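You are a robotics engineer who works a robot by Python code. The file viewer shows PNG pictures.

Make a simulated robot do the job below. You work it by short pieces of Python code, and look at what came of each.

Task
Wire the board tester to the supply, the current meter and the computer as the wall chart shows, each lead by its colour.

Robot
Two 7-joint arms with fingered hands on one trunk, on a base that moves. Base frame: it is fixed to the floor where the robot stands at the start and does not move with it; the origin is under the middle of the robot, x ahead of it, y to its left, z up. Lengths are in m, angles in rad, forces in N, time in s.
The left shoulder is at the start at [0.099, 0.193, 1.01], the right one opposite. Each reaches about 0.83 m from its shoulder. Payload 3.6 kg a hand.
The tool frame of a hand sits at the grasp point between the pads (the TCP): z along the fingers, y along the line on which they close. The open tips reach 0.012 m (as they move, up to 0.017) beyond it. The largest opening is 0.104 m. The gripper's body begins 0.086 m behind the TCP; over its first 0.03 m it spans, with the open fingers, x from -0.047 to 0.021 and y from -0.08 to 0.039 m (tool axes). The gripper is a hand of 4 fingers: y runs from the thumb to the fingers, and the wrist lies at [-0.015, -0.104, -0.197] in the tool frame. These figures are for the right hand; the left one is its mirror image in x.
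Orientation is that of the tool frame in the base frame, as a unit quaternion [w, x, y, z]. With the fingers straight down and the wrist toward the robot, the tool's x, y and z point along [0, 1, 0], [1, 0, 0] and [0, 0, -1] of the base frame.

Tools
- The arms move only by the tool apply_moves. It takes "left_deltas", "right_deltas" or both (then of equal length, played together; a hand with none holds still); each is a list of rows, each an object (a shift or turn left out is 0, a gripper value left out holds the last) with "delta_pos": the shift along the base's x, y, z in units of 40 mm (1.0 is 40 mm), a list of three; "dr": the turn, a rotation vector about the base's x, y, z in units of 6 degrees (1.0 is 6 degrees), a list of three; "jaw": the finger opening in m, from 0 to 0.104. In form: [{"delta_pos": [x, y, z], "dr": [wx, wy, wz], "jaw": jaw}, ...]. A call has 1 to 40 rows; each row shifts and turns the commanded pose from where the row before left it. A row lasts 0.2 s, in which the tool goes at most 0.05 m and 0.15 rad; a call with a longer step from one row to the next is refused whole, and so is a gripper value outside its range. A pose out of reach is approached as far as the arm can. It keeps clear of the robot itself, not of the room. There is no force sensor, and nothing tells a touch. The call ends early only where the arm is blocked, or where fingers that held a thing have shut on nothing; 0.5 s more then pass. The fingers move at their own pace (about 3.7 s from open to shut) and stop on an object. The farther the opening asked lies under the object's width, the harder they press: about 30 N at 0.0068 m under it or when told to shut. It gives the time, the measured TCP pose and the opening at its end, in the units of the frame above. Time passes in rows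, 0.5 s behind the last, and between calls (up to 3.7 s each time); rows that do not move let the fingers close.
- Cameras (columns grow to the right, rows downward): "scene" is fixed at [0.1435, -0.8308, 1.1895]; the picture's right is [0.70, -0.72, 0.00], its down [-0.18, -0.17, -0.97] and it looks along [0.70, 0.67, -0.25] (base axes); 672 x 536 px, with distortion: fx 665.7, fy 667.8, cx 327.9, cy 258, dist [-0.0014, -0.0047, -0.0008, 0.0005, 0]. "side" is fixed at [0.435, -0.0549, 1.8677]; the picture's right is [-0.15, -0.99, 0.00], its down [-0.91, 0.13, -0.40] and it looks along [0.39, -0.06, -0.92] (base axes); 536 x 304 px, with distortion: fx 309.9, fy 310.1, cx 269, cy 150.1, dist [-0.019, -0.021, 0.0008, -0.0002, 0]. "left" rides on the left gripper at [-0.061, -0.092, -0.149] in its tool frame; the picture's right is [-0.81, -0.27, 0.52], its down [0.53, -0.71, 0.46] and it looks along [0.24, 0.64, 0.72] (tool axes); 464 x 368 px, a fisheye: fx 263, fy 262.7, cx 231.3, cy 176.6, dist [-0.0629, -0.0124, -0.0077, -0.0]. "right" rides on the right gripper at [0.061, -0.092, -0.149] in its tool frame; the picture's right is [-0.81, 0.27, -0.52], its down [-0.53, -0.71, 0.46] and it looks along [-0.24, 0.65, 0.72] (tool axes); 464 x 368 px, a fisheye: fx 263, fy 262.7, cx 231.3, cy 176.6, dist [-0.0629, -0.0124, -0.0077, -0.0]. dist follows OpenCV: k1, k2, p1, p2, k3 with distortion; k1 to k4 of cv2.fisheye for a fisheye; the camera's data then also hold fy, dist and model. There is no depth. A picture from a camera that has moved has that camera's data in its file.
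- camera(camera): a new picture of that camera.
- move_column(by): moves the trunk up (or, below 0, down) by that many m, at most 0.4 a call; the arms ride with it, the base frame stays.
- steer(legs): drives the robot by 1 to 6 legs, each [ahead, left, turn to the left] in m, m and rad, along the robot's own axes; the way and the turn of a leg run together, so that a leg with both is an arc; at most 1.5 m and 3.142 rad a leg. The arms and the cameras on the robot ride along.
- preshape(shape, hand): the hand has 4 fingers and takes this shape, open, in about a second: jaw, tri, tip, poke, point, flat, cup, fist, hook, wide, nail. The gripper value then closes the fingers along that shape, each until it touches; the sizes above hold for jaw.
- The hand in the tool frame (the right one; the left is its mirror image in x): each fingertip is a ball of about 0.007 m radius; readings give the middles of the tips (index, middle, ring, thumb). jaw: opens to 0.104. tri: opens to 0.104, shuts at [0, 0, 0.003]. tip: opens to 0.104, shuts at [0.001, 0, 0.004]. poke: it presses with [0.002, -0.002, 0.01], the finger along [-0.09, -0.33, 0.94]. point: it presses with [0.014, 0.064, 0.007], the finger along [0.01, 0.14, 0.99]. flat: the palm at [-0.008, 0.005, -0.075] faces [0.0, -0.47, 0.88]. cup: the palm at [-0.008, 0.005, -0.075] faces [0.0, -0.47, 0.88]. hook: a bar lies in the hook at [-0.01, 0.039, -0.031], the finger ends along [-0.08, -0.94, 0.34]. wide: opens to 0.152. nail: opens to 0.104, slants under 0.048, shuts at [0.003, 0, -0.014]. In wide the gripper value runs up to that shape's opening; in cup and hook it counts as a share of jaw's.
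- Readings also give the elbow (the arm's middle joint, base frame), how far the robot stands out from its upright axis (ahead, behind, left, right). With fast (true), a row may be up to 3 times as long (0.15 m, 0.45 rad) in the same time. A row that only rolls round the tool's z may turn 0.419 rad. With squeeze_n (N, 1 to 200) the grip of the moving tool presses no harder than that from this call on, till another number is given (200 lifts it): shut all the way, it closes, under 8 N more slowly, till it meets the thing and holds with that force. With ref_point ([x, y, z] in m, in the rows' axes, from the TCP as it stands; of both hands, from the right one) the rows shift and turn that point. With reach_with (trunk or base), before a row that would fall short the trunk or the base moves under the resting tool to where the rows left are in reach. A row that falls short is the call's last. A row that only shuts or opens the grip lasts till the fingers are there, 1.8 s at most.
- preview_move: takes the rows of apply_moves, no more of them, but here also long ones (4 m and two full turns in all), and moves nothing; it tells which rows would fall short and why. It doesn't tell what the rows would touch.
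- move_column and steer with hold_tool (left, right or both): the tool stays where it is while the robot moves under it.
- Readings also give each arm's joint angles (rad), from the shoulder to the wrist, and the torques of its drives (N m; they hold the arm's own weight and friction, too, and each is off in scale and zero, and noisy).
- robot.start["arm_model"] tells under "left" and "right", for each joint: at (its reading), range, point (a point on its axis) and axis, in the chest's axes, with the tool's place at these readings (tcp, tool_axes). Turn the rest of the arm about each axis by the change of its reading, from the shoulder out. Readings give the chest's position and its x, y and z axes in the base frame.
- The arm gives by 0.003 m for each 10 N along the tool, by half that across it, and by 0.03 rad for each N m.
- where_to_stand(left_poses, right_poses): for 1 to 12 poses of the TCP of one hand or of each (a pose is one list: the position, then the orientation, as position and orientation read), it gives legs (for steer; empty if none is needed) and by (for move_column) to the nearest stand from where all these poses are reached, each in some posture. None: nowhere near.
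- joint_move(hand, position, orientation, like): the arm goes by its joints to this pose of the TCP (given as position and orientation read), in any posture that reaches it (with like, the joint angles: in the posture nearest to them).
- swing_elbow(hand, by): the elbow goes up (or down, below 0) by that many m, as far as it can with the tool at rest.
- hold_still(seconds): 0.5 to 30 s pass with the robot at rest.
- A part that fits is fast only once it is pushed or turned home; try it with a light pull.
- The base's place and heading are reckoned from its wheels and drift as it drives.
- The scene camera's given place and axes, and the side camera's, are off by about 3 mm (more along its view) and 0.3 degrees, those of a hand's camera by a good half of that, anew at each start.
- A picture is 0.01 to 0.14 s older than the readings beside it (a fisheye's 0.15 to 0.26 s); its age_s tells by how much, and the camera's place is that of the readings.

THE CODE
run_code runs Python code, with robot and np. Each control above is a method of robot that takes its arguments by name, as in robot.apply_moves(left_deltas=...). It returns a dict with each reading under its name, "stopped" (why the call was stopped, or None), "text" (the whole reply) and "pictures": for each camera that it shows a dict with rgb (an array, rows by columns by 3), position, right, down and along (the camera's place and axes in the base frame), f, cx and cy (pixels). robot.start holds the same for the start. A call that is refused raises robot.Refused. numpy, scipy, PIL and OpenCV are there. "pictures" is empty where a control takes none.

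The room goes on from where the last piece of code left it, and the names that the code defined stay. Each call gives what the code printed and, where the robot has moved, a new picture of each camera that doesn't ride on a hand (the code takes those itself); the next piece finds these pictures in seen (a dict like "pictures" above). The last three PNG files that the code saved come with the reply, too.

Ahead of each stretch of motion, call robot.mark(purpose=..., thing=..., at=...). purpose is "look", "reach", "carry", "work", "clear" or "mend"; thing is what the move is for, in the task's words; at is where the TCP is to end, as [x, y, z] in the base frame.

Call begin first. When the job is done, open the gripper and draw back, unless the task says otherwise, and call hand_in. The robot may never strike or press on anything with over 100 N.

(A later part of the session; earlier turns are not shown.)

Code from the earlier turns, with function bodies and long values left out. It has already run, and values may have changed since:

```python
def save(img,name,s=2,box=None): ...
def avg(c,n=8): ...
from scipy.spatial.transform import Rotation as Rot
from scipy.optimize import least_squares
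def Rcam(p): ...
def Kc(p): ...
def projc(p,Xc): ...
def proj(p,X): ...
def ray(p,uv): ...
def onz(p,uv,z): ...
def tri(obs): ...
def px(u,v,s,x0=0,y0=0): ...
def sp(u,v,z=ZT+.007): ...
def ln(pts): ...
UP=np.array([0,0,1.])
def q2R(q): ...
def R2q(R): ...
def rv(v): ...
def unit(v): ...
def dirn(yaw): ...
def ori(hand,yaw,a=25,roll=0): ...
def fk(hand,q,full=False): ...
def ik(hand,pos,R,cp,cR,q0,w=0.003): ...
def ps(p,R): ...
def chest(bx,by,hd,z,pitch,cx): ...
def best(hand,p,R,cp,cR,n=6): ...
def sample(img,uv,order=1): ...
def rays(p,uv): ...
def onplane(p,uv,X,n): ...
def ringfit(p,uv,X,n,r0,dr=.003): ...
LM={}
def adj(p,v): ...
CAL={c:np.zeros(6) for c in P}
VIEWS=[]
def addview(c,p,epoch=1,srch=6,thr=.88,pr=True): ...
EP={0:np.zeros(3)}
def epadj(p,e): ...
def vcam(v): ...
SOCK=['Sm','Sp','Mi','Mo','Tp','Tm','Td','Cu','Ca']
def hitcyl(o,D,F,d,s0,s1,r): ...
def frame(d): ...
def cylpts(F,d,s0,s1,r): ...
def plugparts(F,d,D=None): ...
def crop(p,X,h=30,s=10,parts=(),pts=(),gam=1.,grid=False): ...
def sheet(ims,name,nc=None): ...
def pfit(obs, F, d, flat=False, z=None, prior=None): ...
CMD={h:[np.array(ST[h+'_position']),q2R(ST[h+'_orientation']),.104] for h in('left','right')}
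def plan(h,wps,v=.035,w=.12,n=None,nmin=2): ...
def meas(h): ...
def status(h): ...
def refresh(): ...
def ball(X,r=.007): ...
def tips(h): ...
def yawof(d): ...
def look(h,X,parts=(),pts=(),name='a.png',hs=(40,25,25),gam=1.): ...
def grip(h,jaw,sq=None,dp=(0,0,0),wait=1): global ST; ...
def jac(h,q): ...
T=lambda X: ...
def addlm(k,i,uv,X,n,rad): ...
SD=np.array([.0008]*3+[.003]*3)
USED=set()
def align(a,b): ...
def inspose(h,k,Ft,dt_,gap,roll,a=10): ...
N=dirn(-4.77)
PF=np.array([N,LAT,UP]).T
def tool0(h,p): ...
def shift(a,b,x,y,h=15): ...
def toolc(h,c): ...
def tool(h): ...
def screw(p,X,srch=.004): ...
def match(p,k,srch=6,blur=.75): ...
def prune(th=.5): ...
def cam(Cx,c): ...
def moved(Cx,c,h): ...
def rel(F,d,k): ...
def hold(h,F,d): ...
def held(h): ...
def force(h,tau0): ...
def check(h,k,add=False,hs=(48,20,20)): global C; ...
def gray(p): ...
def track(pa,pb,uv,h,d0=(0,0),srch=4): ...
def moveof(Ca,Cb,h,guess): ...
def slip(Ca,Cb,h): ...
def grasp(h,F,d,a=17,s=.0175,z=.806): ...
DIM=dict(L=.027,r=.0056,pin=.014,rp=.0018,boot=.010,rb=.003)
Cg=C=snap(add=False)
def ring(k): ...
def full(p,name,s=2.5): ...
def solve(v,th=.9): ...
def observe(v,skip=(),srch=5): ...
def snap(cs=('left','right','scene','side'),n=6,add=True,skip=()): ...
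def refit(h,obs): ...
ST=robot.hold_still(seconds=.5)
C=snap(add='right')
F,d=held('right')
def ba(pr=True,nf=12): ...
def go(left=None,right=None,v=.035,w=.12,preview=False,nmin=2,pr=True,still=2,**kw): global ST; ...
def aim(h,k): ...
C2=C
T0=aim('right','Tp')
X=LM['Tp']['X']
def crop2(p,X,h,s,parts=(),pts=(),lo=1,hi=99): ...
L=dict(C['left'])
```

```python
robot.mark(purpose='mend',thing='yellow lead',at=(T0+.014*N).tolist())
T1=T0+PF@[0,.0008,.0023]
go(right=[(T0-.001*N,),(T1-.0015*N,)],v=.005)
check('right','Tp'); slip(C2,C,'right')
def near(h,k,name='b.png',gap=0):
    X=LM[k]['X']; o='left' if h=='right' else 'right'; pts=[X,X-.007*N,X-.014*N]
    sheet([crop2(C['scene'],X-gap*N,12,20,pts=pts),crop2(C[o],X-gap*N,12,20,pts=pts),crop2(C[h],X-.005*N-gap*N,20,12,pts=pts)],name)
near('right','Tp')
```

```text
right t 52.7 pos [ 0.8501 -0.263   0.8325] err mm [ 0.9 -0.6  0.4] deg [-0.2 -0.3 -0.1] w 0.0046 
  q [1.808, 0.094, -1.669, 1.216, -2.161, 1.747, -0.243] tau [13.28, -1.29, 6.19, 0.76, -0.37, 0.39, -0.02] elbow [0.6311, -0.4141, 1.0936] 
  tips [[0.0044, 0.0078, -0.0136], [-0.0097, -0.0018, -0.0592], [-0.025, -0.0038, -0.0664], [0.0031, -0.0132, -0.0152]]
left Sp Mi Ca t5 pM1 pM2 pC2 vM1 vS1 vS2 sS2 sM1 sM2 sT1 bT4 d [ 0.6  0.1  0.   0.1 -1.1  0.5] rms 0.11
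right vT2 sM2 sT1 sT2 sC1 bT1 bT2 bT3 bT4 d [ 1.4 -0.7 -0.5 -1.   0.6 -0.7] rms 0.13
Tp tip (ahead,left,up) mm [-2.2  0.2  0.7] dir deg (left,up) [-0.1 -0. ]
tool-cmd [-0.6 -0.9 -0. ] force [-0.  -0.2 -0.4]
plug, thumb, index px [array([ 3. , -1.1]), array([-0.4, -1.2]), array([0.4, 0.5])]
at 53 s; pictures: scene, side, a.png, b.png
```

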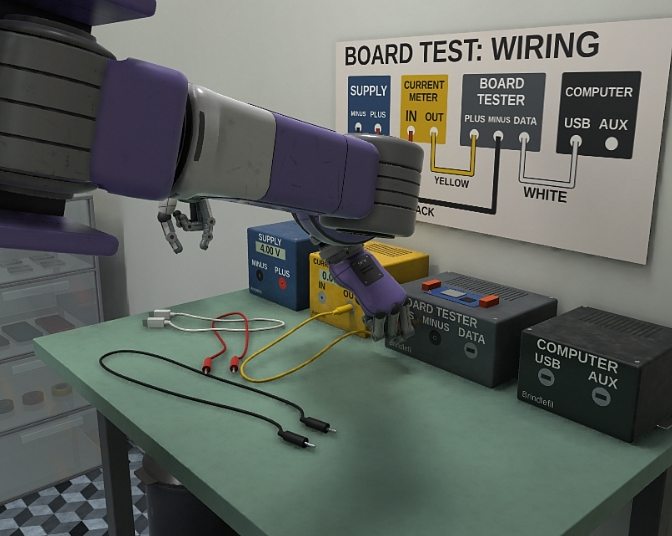

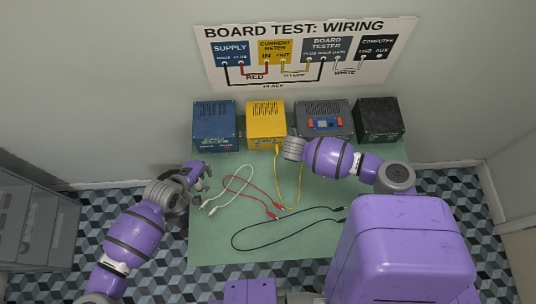

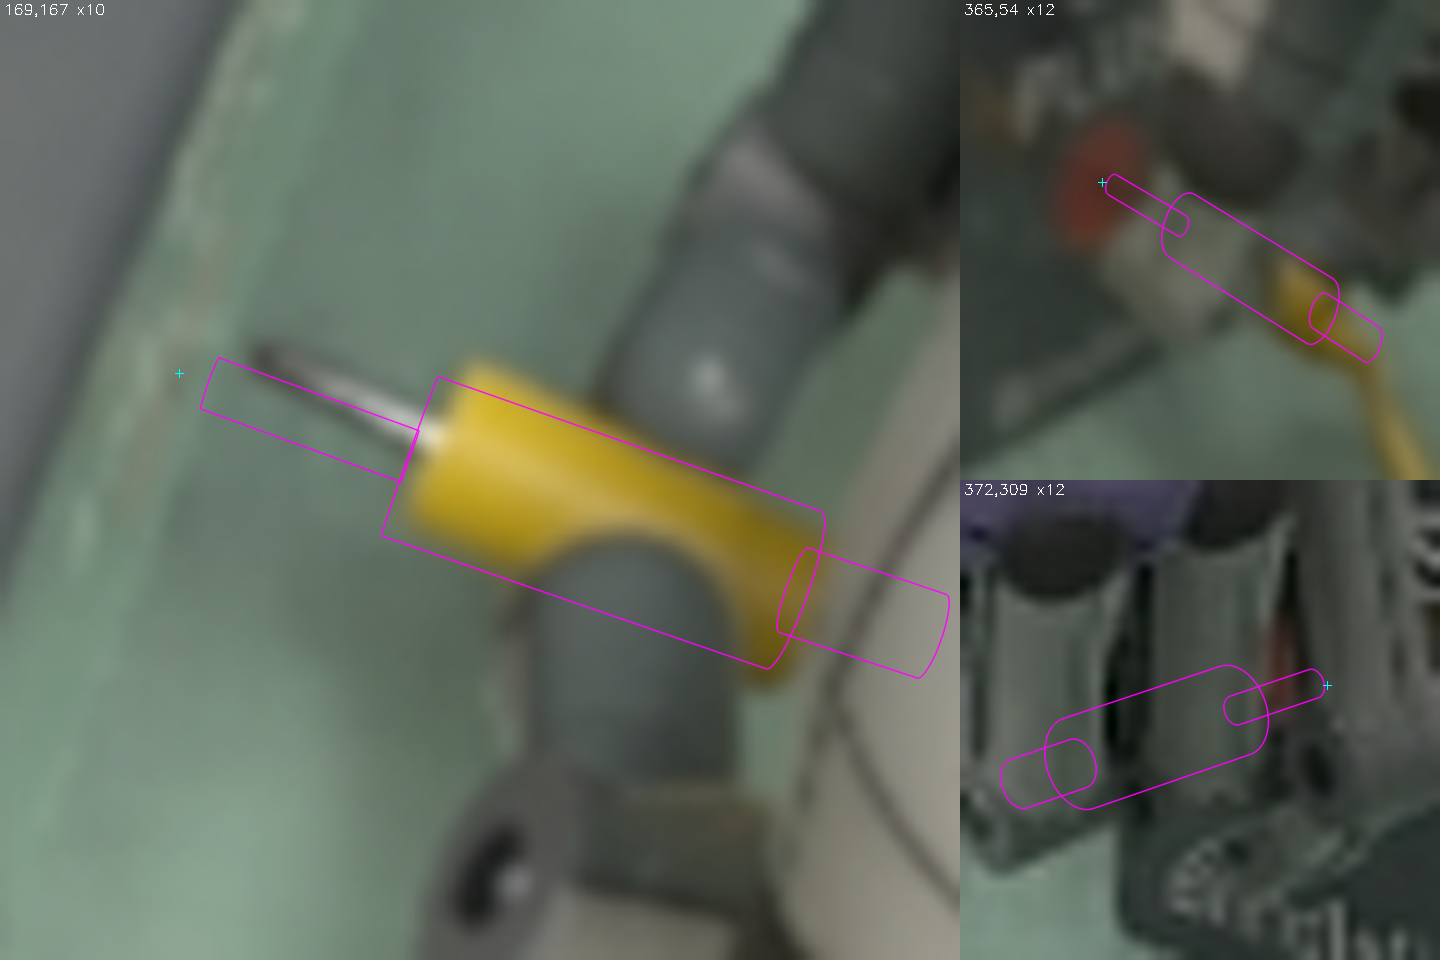

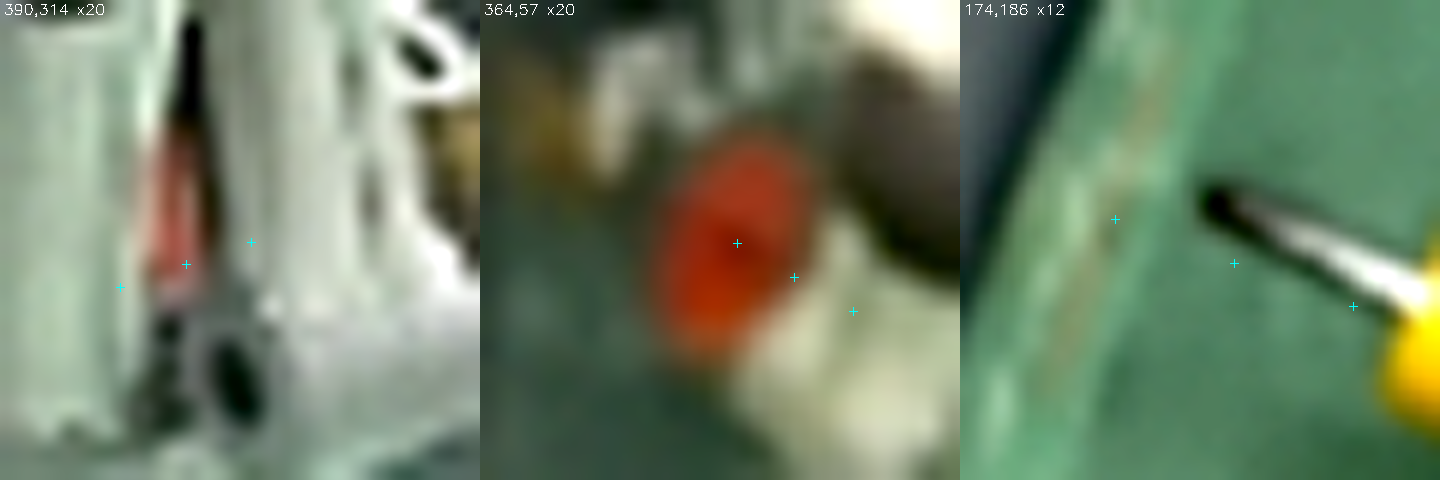

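```python
Cr,Cl,Cs=C['right'],C['left'],C['scene']
F,d=refit('right',[(Cr,px(1200-960,198,12,174,186),.014),(Cr,px(436,440,10,169,167),0),(Cr,px(795,600,10,169,167),None),(Cs,px(178,308,20,390,314),None),(Cl,px(1362-960,357,12,365,54),-.037)]); rel(F,d,'Tp')
look('right',F,plugparts(F,d)+[ring('Tp')],[LM['Tp']['X']],hs=(48,20,20),gam=.7)
```

```text
F [ 0.8624 -0.2661  0.8433] yaw -11.3 pitch -2.1 res [-0.2 -0.3  0.1  0.1 -0.2 -0.2  0.8 -0.3 -0.  -0.  -0.  -0.1 -0.   0.5  0.3]
in tool [ 0.0168 -0.001  -0.0066] [0.9469 0.0715 0.3134]
Tp tip (ahead,left,up) mm [-3.7 -3.7 -1.5] dir deg (left,up) [-6.5 -2.1]
at 53 s; pictures: a.png
```

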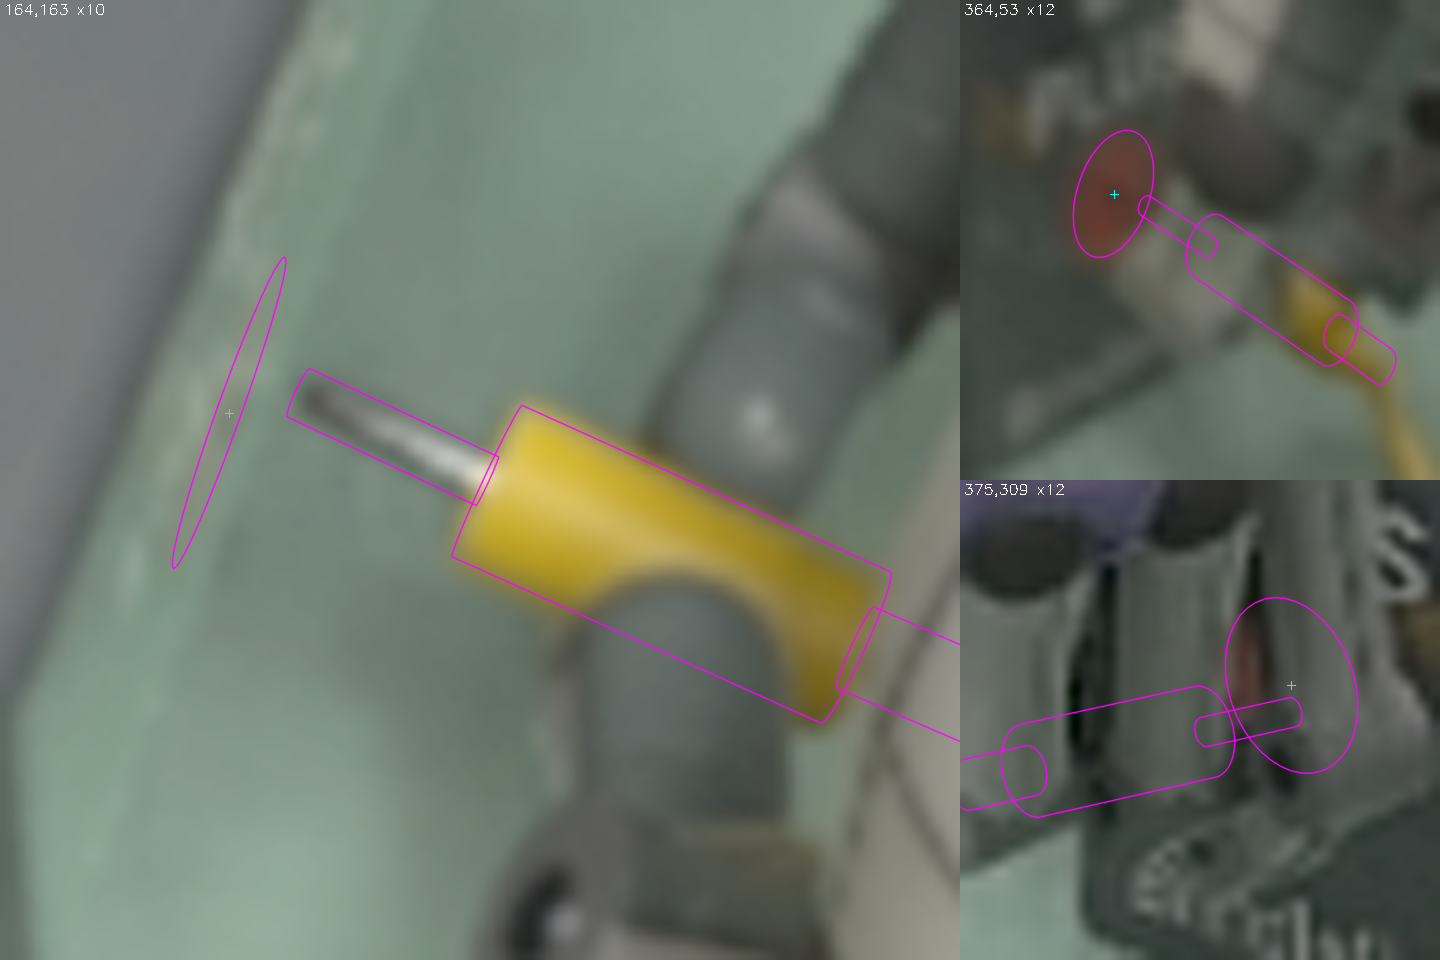

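```python
def aimR(h,k,gap,frac=1.,extra=None):
    F,d=held(h); D=rv(frac*Rot.from_matrix(align(d,N)).as_rotvec())
    if extra is not None: D=extra@D
    tip=F+DIM['pin']*d
    return LM[k]['X']-gap*N+D@(CMD[h][0]-tip),D@CMD[h][1]
C2=C
go(right=[aimR('right','Tp',.002,.9)],v=.005,w=.06)
tau0=np.array(ST['right_joint torques'])
check('right','Tp'); slip(C2,C,'right'); near('right','Tp')
```

```text
right t 54.1 pos [ 0.8516 -0.2621  0.8325] err mm [ 0.5 -0.4 -0.2] deg [-0.1  0.1  0. ] w 0.0046 
  q [1.819, 0.133, -1.695, 1.299, -2.201, 1.703, -0.281] tau [13.02, -0.55, 6.26, 0.5, -0.41, 0.31, -0.06] elbow [0.6264, -0.4272, 1.099] 
  tips [[0.0044, 0.0078, -0.0136], [-0.0097, -0.0018, -0.0592], [-0.025, -0.0038, -0.0664], [0.0045, -0.0127, -0.0148]]
left Sp Mi Ca t5 pM1 pM2 vM1 vS1 vS2 sS2 sM1 sT1 bT4 d [ 0.4 -0.1 -0.2 -0.6 -0.9  0.5] rms 0.05
right vT2 sM2 sT1 sT2 sT3 sC1 bT2 bT3 bT4 d [ 0.1 -0.7  0.  -1.   4.5  2.1] rms 0.14
Tp tip (ahead,left,up) mm [-1.6 -0.5 -0. ] dir deg (left,up) [-0.8 -0.5]
tool-cmd [-0.2 -1.4  0.1] force [0. 0. 0.]
plug, thumb, index px [array([-0., -0.]), array([-0.1, -0.1]), array([-0.1, -0. ])]
at 54 s; pictures: scene, side, a.png, b.png
```

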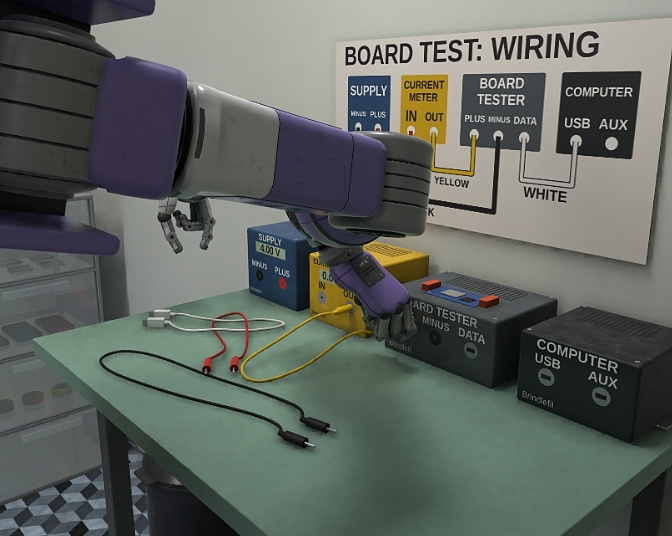

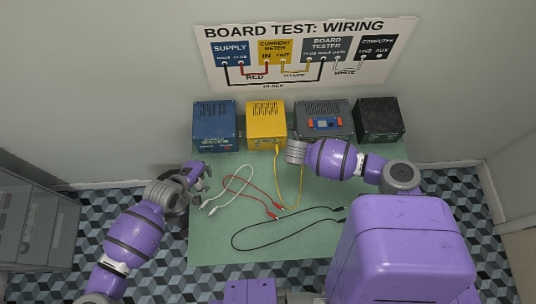

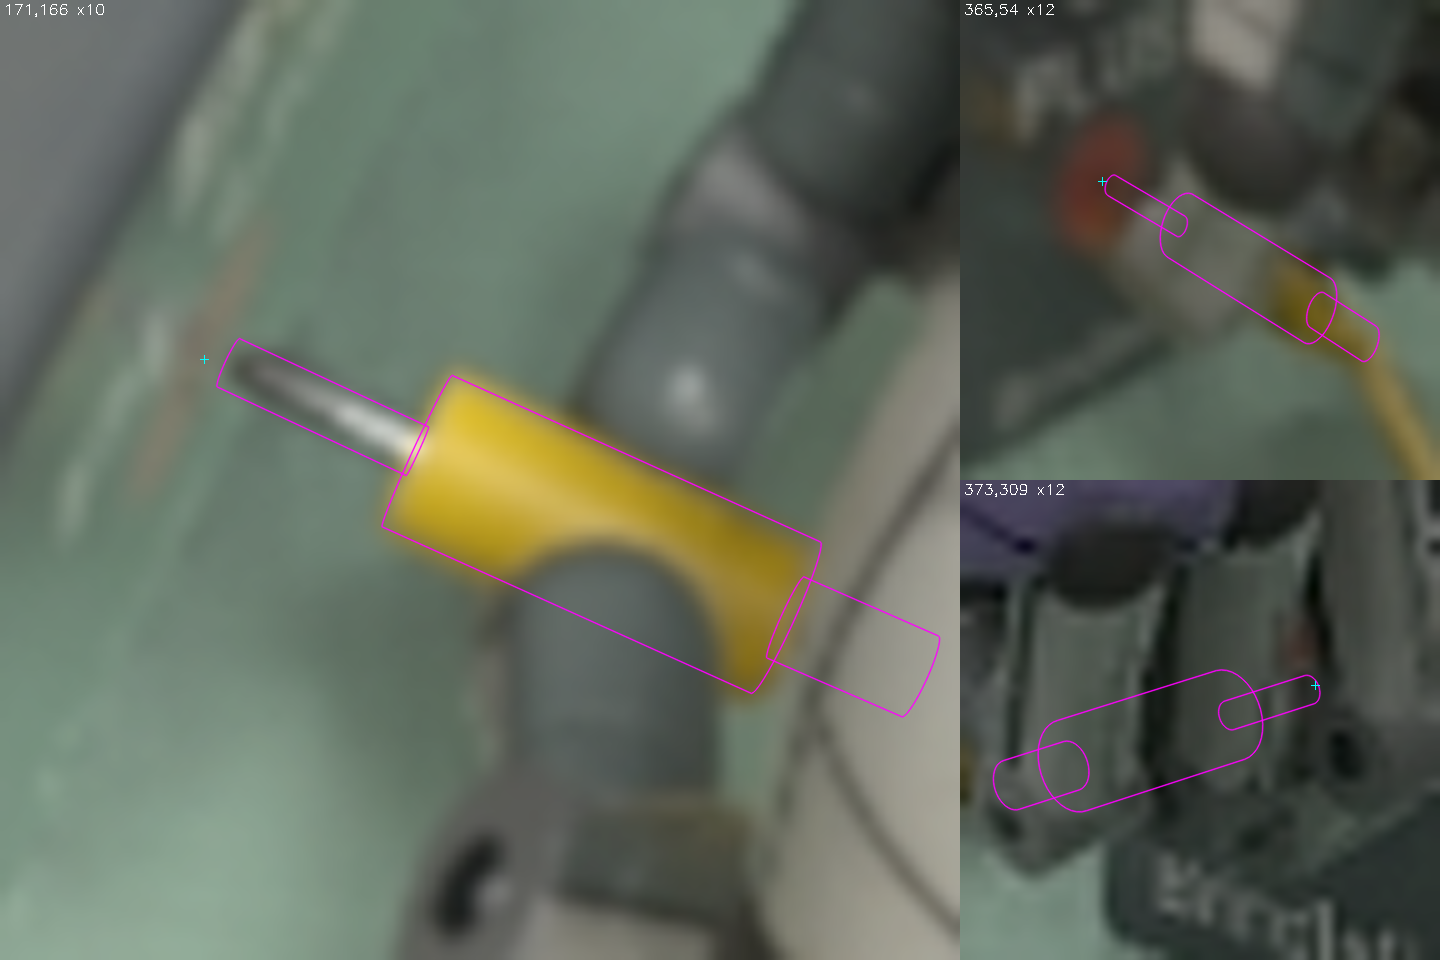

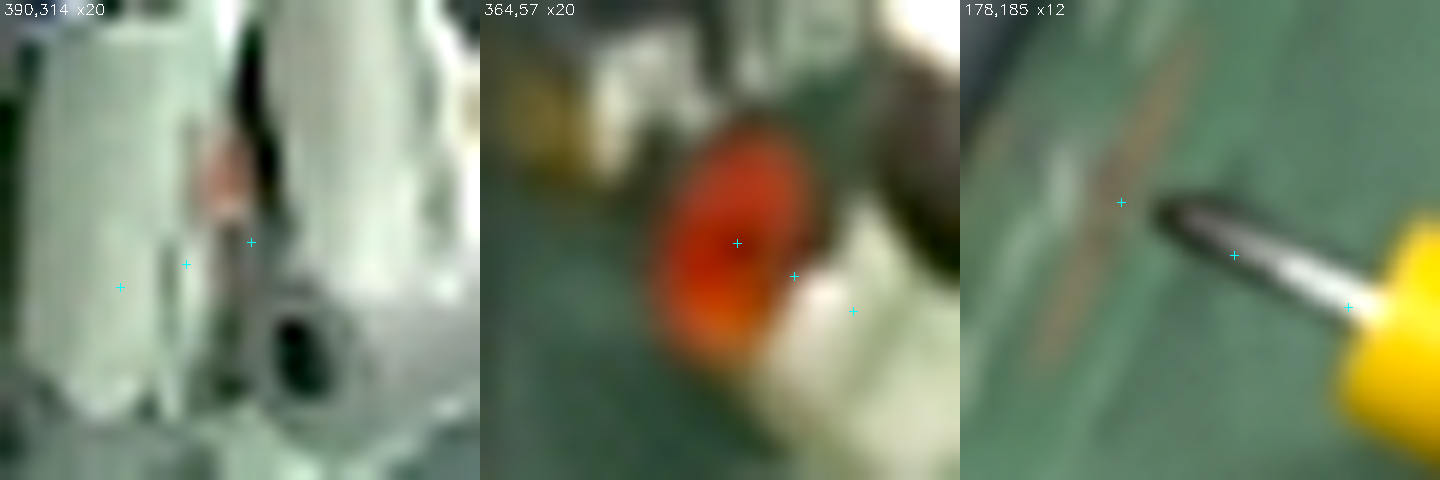

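```python
C2=C; T0=aim('right','Tp')+PF@[0,.0003,.0004]
robot.mark(purpose='work',thing='yellow lead',at=(T0+.014*N).tolist())
go(right=[(T0-.001*N,),(T0+.0055*N,)],v=.003)
check('right','Tp'); slip(C2,C,'right'); near('right','Tp')
```

```text
right t 56.2 pos [ 0.8572 -0.2619  0.8338] err mm [-1.  -0.4  0.7] deg [-0.2 -0.  -0.1] w 0.0053 
  q [1.82, 0.12, -1.695, 1.26, -2.199, 1.691, -0.3] tau [13.89, -1.2, 7.16, 0.8, -0.8, 0.03, 0.09] elbow [0.6282, -0.4268, 1.0977] 
  tips [[0.0039, 0.0085, -0.0131], [-0.0097, -0.0018, -0.0592], [-0.025, -0.0038, -0.0664], [0.0027, -0.0121, -0.0143]]
left Sp Mi Ca t5 pM1 pM2 pC2 vM1 vS1 vS2 sS2 sM1 sM2 sT1 bT4 d [ 0.4  0.2 -0.   0.3 -1.4  0.4] rms 0.10
right vT2 sM2 sT1 sT2 sT3 sC1 bT1 bT2 bT3 bT4 d [ 0.5  0.6 -1.7 -0.4 -0.3 -0.3] rms 0.11
Tp tip (ahead,left,up) mm [4.  1.1 0.4] dir deg (left,up) [-0.6 -0.5]
tool-cmd [-1.6 -0.7  0.1] force [-1.3 -1.3 -1.8]
plug, thumb, index px [array([ 0.7, -0.3]), array([0.3, 0.1]), array([ 0.1, -0.1])]
at 56 s; pictures: scene, side, a.png, b.png
```

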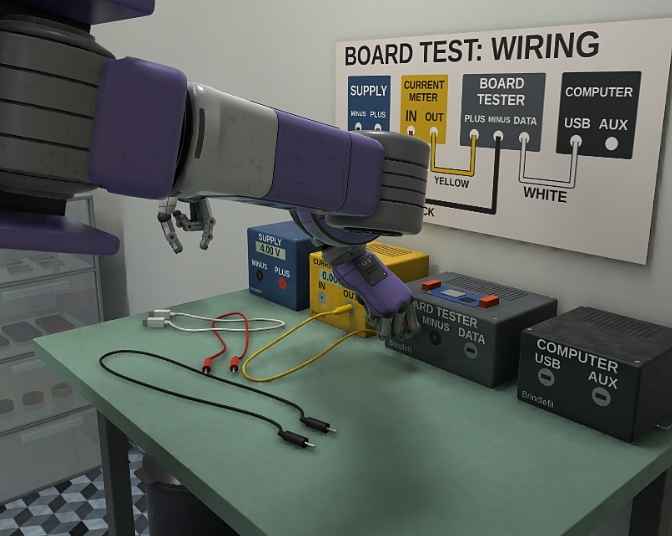

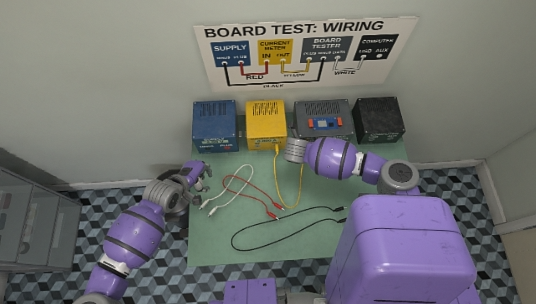

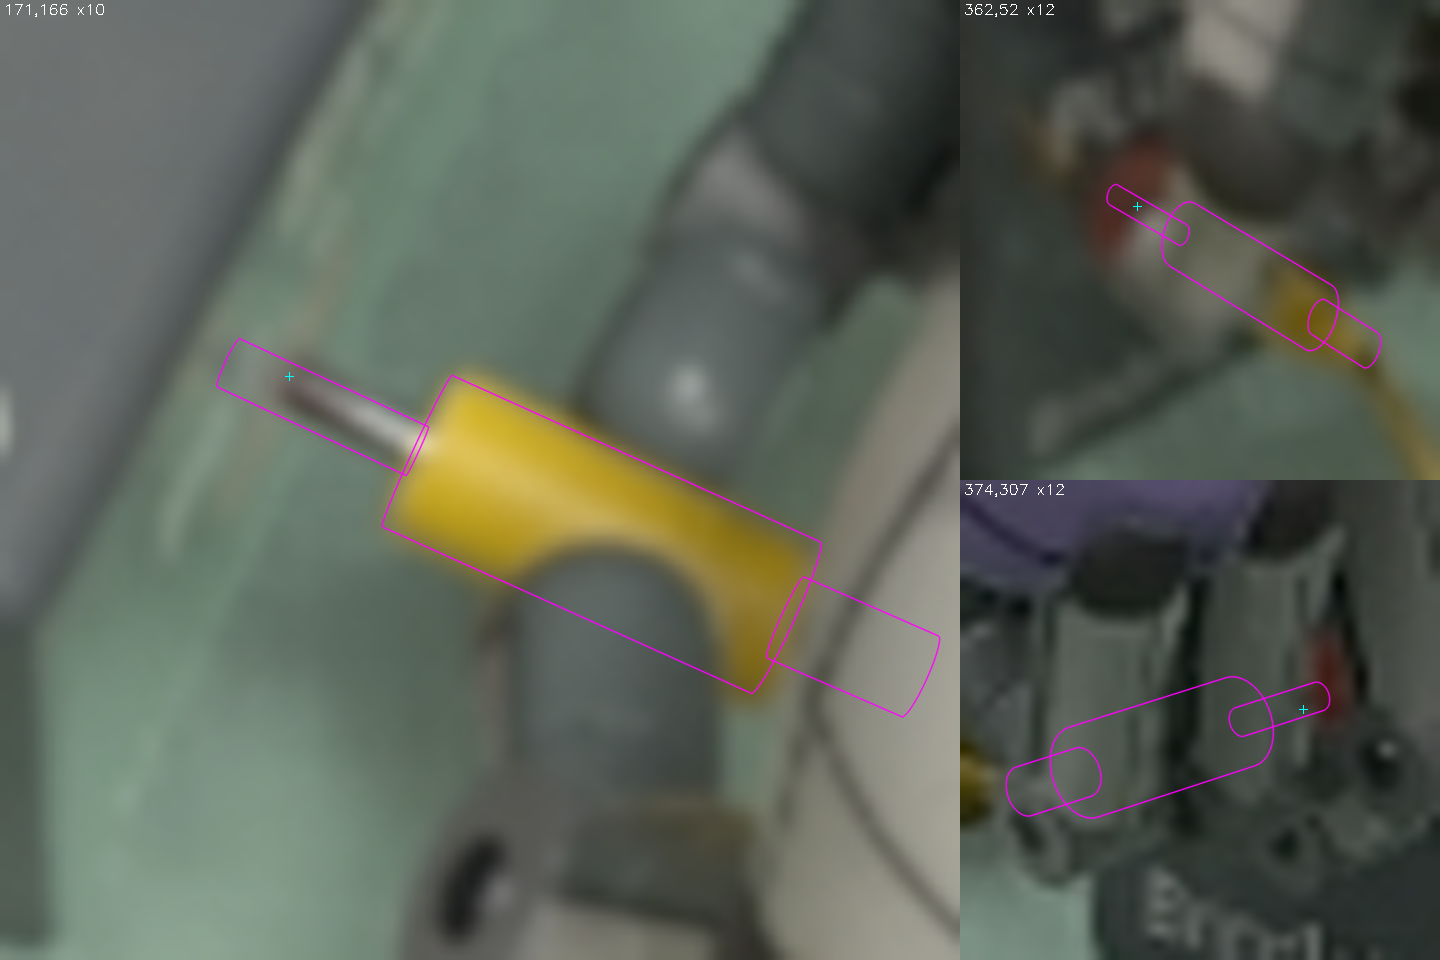

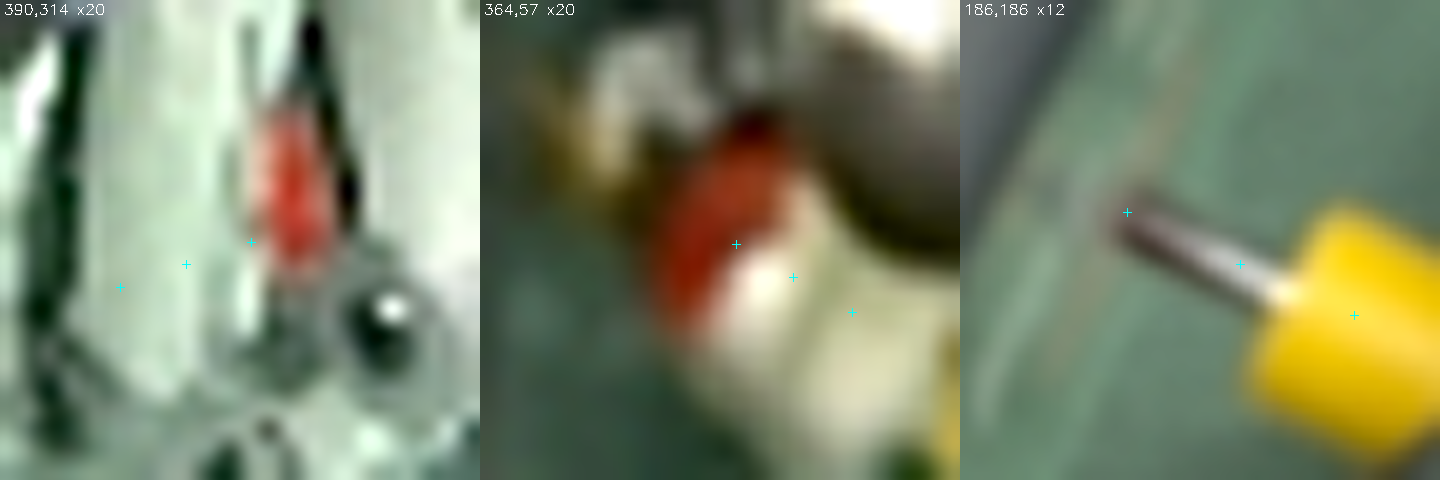

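```python
T0=T0+PF@[0,-.0006,-.0002]
go(right=[(T0+.0215*N,)],v=.003,still=1)
check('right','Tp'); slip(C2,C,'right')
```

```text
right t 58.1 pos [ 0.8708 -0.2649  0.8344] err mm [-3.3 -1.5  1.5] deg [-0.2 -0.  -0.1] w 0.0049 
  q [1.824, 0.094, -1.693, 1.183, -2.196, 1.663, -0.346] tau [16.2, -0.8, 7.48, -0.46, -2.05, -0.77, 0.33] elbow [0.6292, -0.4148, 1.0975] 
  tips [[0.0039, 0.0085, -0.0131], [-0.0097, -0.0018, -0.0592], [-0.025, -0.0038, -0.0664], [0.0017, -0.0122, -0.0151]]
left Sp Mi Cu Ca t5 pM1 pM2 pC1 vM1 vS1 vS2 sS2 sM1 sT1 bT4 d [-0.1  0.1  0.5 -1.2  0.8 -1.9] rms 0.07
right sM2 sT1 sT2 sT3 sC1 bT1 bT2 bT3 bT4 d [ 0.4  1.  -0.1 -3.4  1.1  0.6] rms 0.13
Tp tip (ahead,left,up) mm [16.   0.4  0.7] dir deg (left,up) [-0.7 -0.7]
tool-cmd [-5.7 -0.7  0.6] force [-8.5 -2.  -1.6]
plug, thumb, index px [array([ 1.7, -0.1]), array([ 2.6, -0.2]), array([ 0. , -0.3])]
at 58 s; pictures: scene, side, a.png
```

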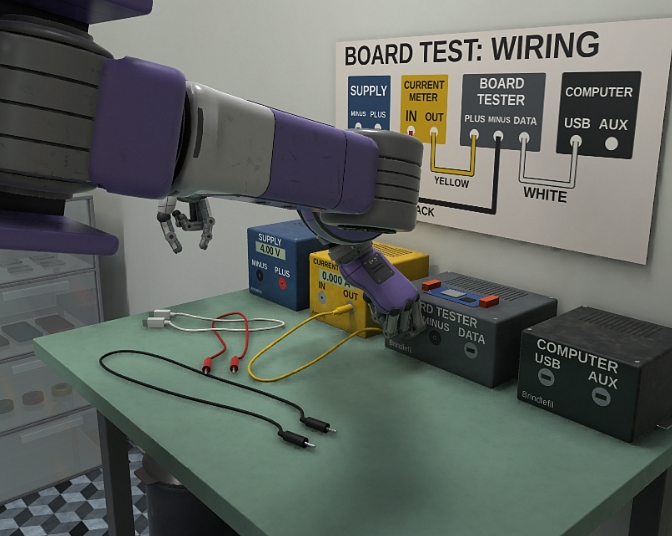

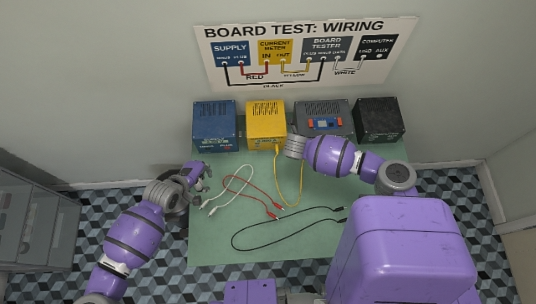

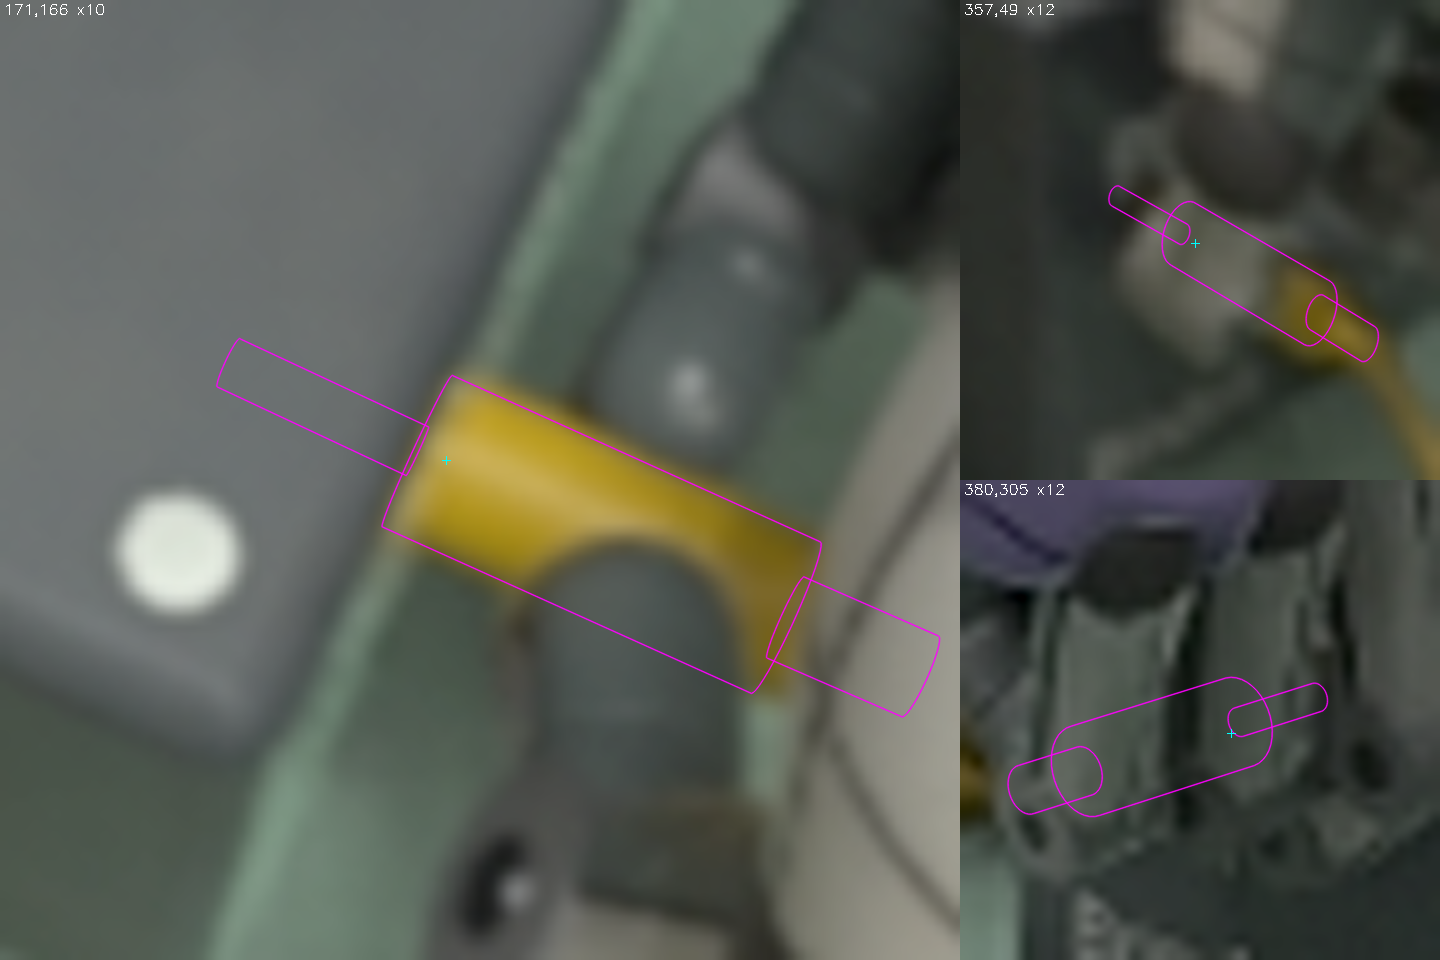

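```python
go(right=[(T0+.0135*N,)],v=.005,still=1)
check('right','Tp'); slip(C2,C,'right')
ba(False); refresh()
DU=dict(L=.028,w=.016,t=.009,pin=.010,sw=.012,st=.0045,boot=.010,rb=.003)
def boxpts(F,d,u,s0,s1,w,t):
    n=np.cross(d,u); return np.array([F+s*d+a*w/2*u+b*t/2*n for s in(s0,s1) for a in(-1,1) for b in(-1,1)])
def usbparts(F,d,u): return [boxpts(F,d,u,-DU['L'],0,DU['w'],DU['t']),boxpts(F,d,u,0,DU['pin'],DU['sw'],DU['st']),cylpts(F,d,-DU['L']-DU['boot'],-DU['L'],DU['rb'])]
Cl,Cs=C['left'],C['scene']; V=[vcam(v) for v in VIEWS]
ZT=LM['Tp']['X'][2]-.045
W={}
for k,a,b in(('w1',(135,372),(185,162)),('w2',(470,428),(523,213))):
    A,Bk=onz(V[6],px(*a,9,237,287),ZT+.016),onz(V[6],px(*b,9,237,287),ZT+.016); print(k,A,Bk,np.linalg.norm(A-Bk),yawof(A-Bk)); W[k]=(A-.008*UP,unit(A-Bk),UP)
pp=usbparts(*W['w1'])+usbparts(*W['w2']); X=(W['w1'][0]+W['w2'][0])/2-.014*W['w1'][1]
sheet([crop(Cl,X,36,10,pp),crop(Cs,X,20,18,pp),crop(V[2],X,20,18,pp),crop(Cs,X,20,18)],'b.png',2)
```

```text
right t 59.6 pos [ 0.8667 -0.2644  0.8332] err mm [ 0.6 -1.7  0.3] deg [-0.1 -0.   0. ] w 0.0049 
  q [1.824, 0.105, -1.693, 1.211, -2.197, 1.672, -0.33] tau [12.77, -2.5, 6.41, 1.27, -0.01, 0.34, -0.11] elbow [0.6274, -0.4167, 1.0963] 
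  tips [[0.0039, 0.0085, -0.0131], [-0.0097, -0.0018, -0.0592], [-0.025, -0.0038, -0.0664], [0.0039, -0.0121, -0.0158]]
left Sp Mi Cu Ca t5 pM1 pM2 pC1 pC2 vM1 vS1 vS2 sS2 sM1 sT1 bT4 d [ 0.8 -0.8 -0.7 -0.4  0.4  0.3] rms 0.09
right vT2 sM2 sT1 sT2 sT3 sC1 bT1 bT2 bT3 bT4 d [ 0.4  0.3  1.2 -1.3  0.   0.3] rms 0.15
Tp tip (ahead,left,up) mm [13.9  0.4  0.5] dir deg (left,up) [-0.7 -0.5]
tool-cmd [ 0.2 -0.7  0.4] force [ 2.5 -1.3 -1.4]
plug, thumb, index px [array([-2.9, -1.6]), array([ 0.4, -0.9]), array([ 0.2, -0. ])]
left [ 0.8 -0.8 -0.7 -0.4  0.4  0.3]
right [ 0.4  0.3  1.2 -1.3  0.   0.3]
w1 [0.7086 0.1362 0.8154] [0.7277 0.117  0.8154] 0.027116727313475003 134.9046740100433
w2 [0.6797 0.109  0.8154] [0.6982 0.0894 0.8154] 0.02702586069329812 133.31364158717074
at 60 s; pictures: scene, side, a.png, b.png
```

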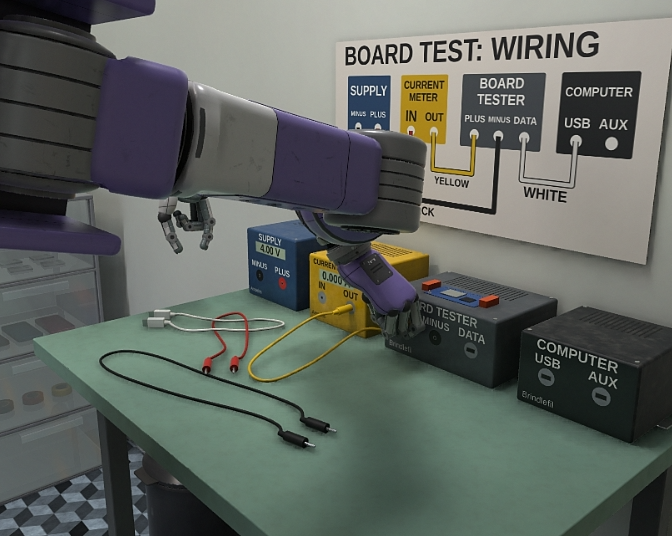

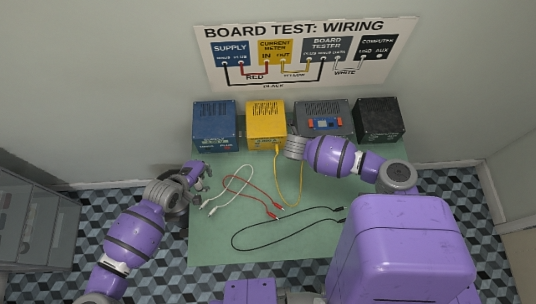

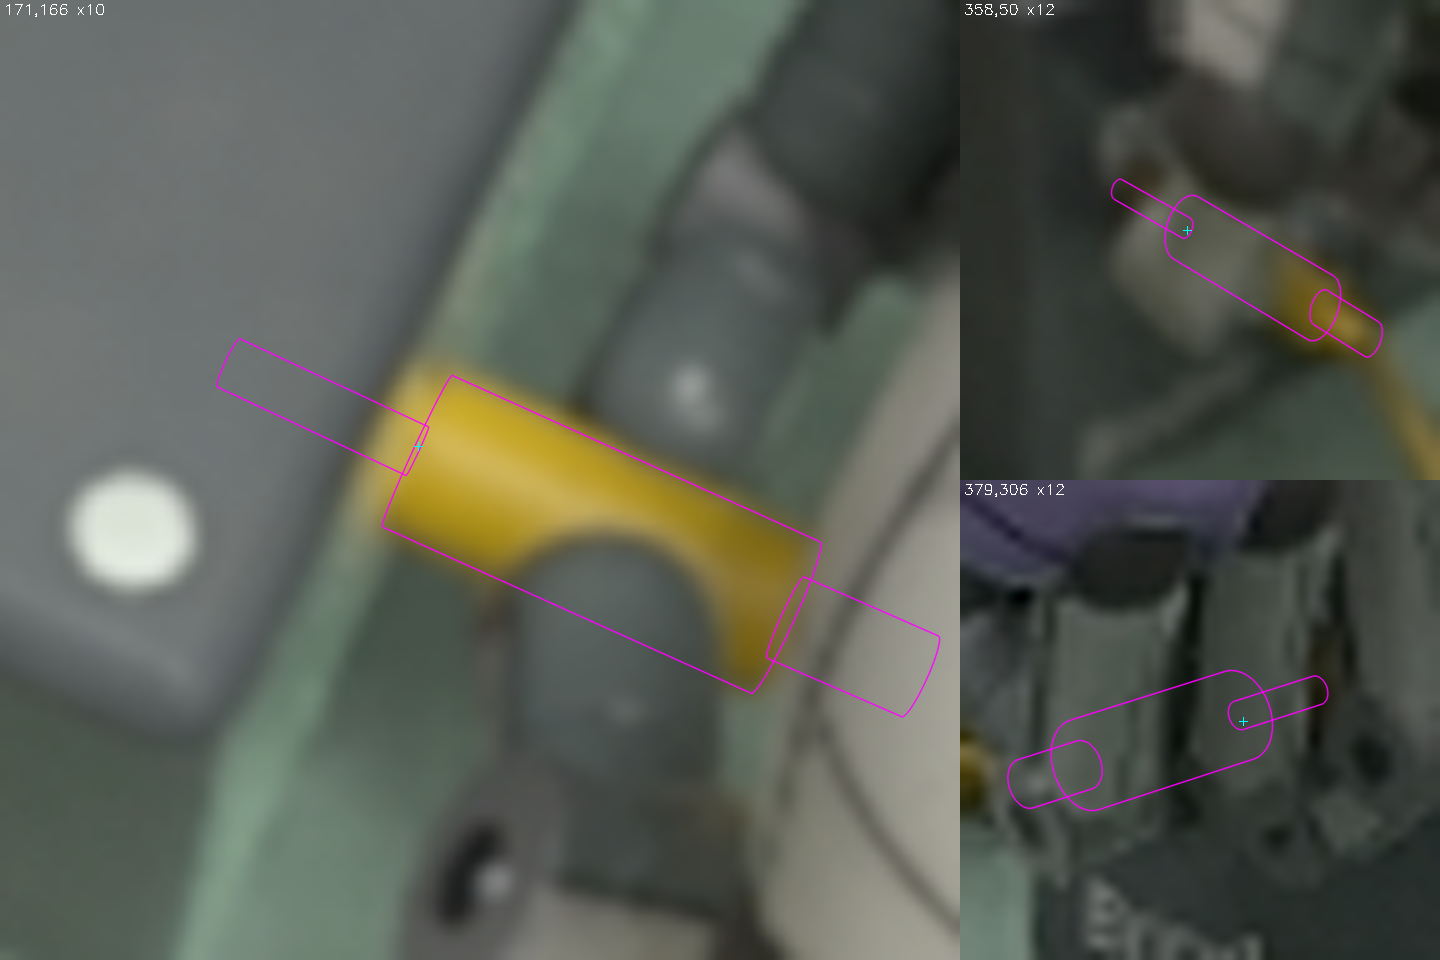

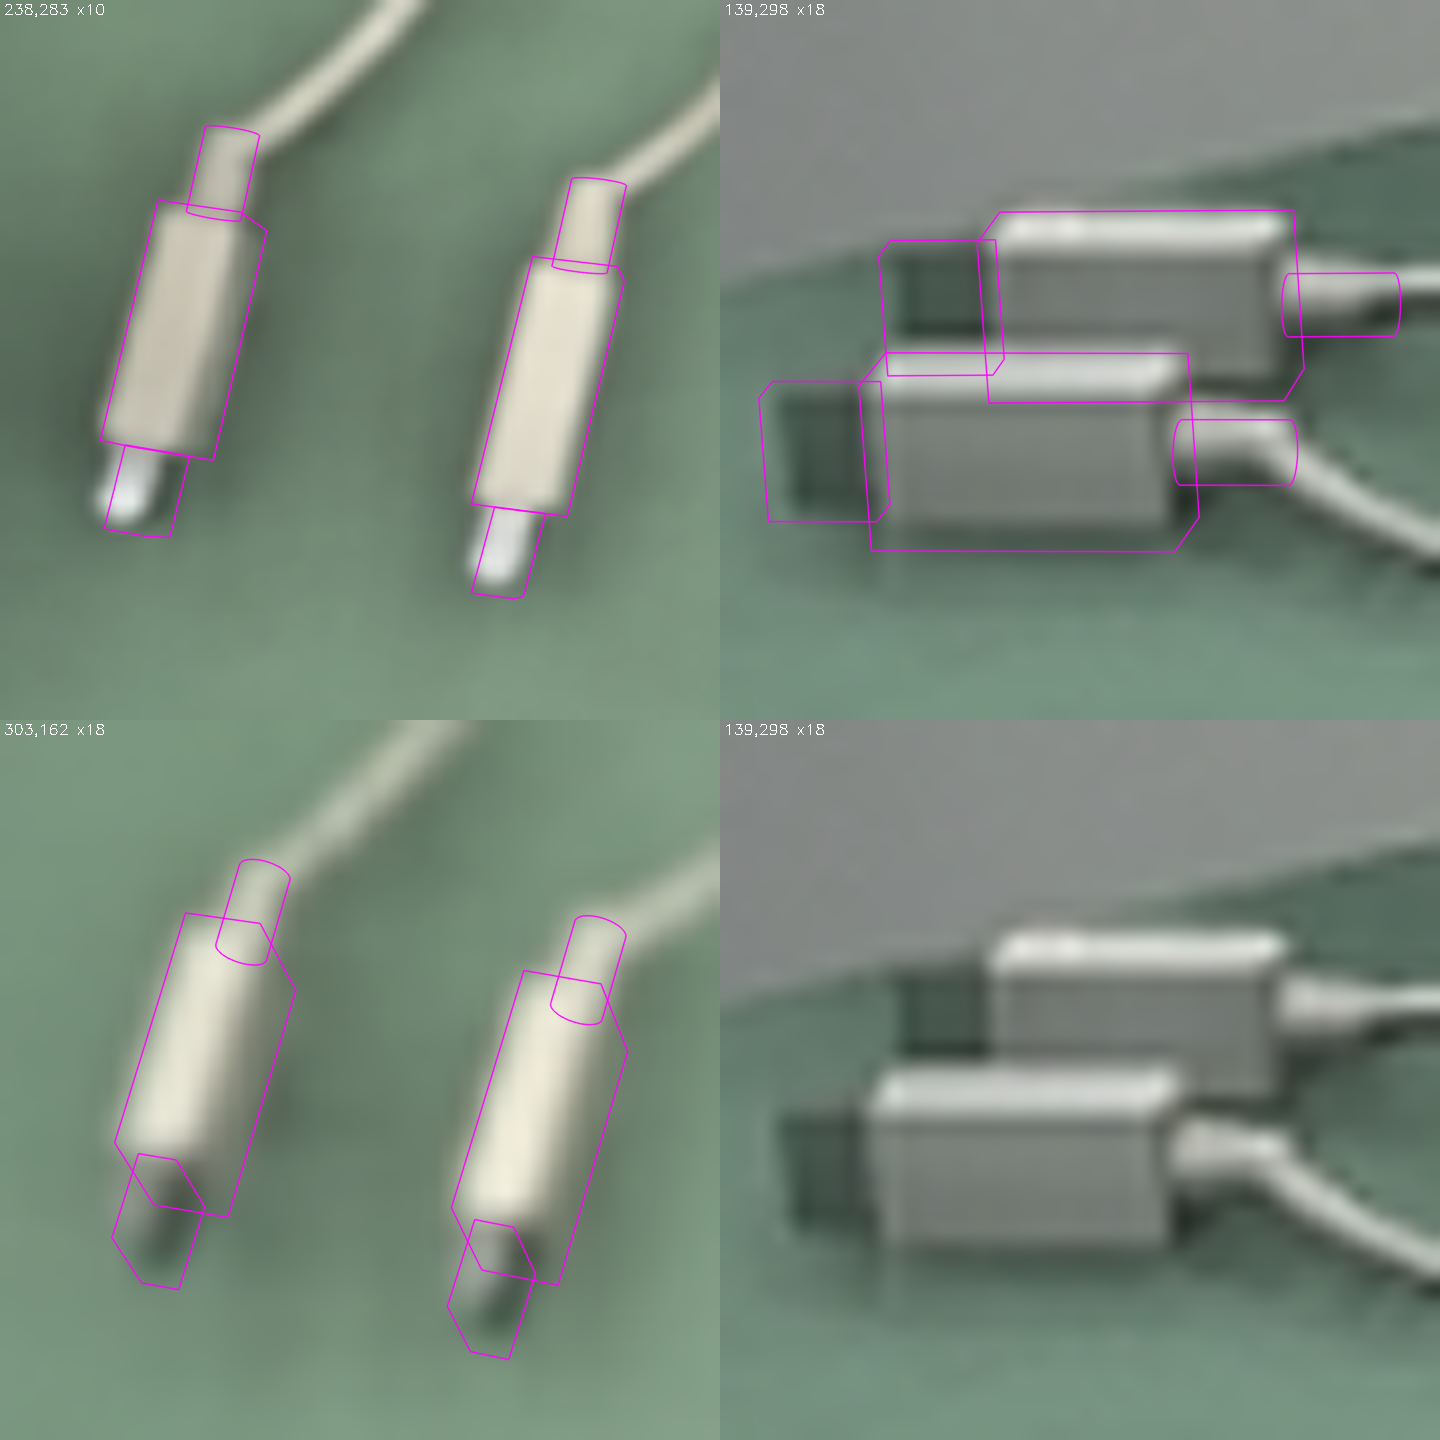

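```python
DU=dict(L=.027,w=.0145,t=.0085,pin=.0085,sw=.011,st=.004,boot=.010,rb=.003); ZT=.800
for k in W: W[k][0][2]=.808
robot.mark(purpose='clear',thing='yellow lead',at=[.80,-.23,.91])
grip('right',.024,dp=.001*N,wait=0); USED.add('Tp')
p,R,_=CMD['right']
go(right=[(p-.028*R[:,2]-.005*N,),([.80,-.23,.91],ori('right',25,18,5))],v=.03,still=0)
robot.preshape(shape='tip',hand='right'); ST=robot.preshape(shape='nail',hand='left'); CMD['right'][2]=CMD['left'][2]=.104
BT=np.array([0,-.0004,.003])
F,d,u=W['w2']; Rg=ori('right',yawof(d),24); G=F-.0165*d; G[2]=.8098; Tg=G-Rg@BT
WR=[([.72,.0,.90],ori('right',108,22),.03),(Tg+[0,0,.032],Rg,.026)]
WL=[([.76,.25,.97],ori('left',-108,15),.05),([.75,.33,.97],ori('left',-115,15),.026)]
go(WL,WR,preview=True)
```

```text
None
right t 61.2 pos [ 0.8669 -0.2616  0.8321] err mm [-0.2  1.2 -0.8] deg [-0.2 -0.   0. ] w 0.0245 
  q [1.824, 0.101, -1.695, 1.204, -2.199, 1.67, -0.333] tau [13.3, -0.91, 6.14, 0.64, -0.4, 0.35, -0.02] elbow [0.6276, -0.4185, 1.0957] 
  tips [[0.0026, 0.0199, -0.0125], [-0.0094, -0.0039, -0.0477], [-0.0256, -0.0068, -0.0556], [0.0019, -0.021, -0.0148]]
right t 63.4 pos [ 0.8011 -0.2306  0.9105] err mm [ 1.1 -0.6  0.5] deg [ 0.1 -0.2 -0.1] w 0.0245 
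  q [2.014, 0.232, -1.749, 1.754, -2.171, 1.747, -0.436] tau [11.62, 0.6, 7.36, 0.54, -0.45, 0.33, 0.04] elbow [0.6309, -0.459, 1.1556] 
  tips [[0.0026, 0.0199, -0.0125], [-0.0092, -0.0034, -0.0472], [-0.0256, -0.0068, -0.0556], [0.0019, -0.021, -0.0148]]
20 rows: every row is in reach
left fingertips at the last pose, as now bent (base frame): [[0.8, 0.306, 0.968], [0.754, 0.352, 1.014], [0.758, 0.369, 1.017], [0.695, 0.355, 0.968]]
right fingertips at the last pose, as now bent (base frame): [[0.732, 0.134, 0.842], [0.708, 0.073, 0.884], [0.719, 0.058, 0.886], [0.648, 0.055, 0.843]]
at 66 s; pictures: scene, side
```

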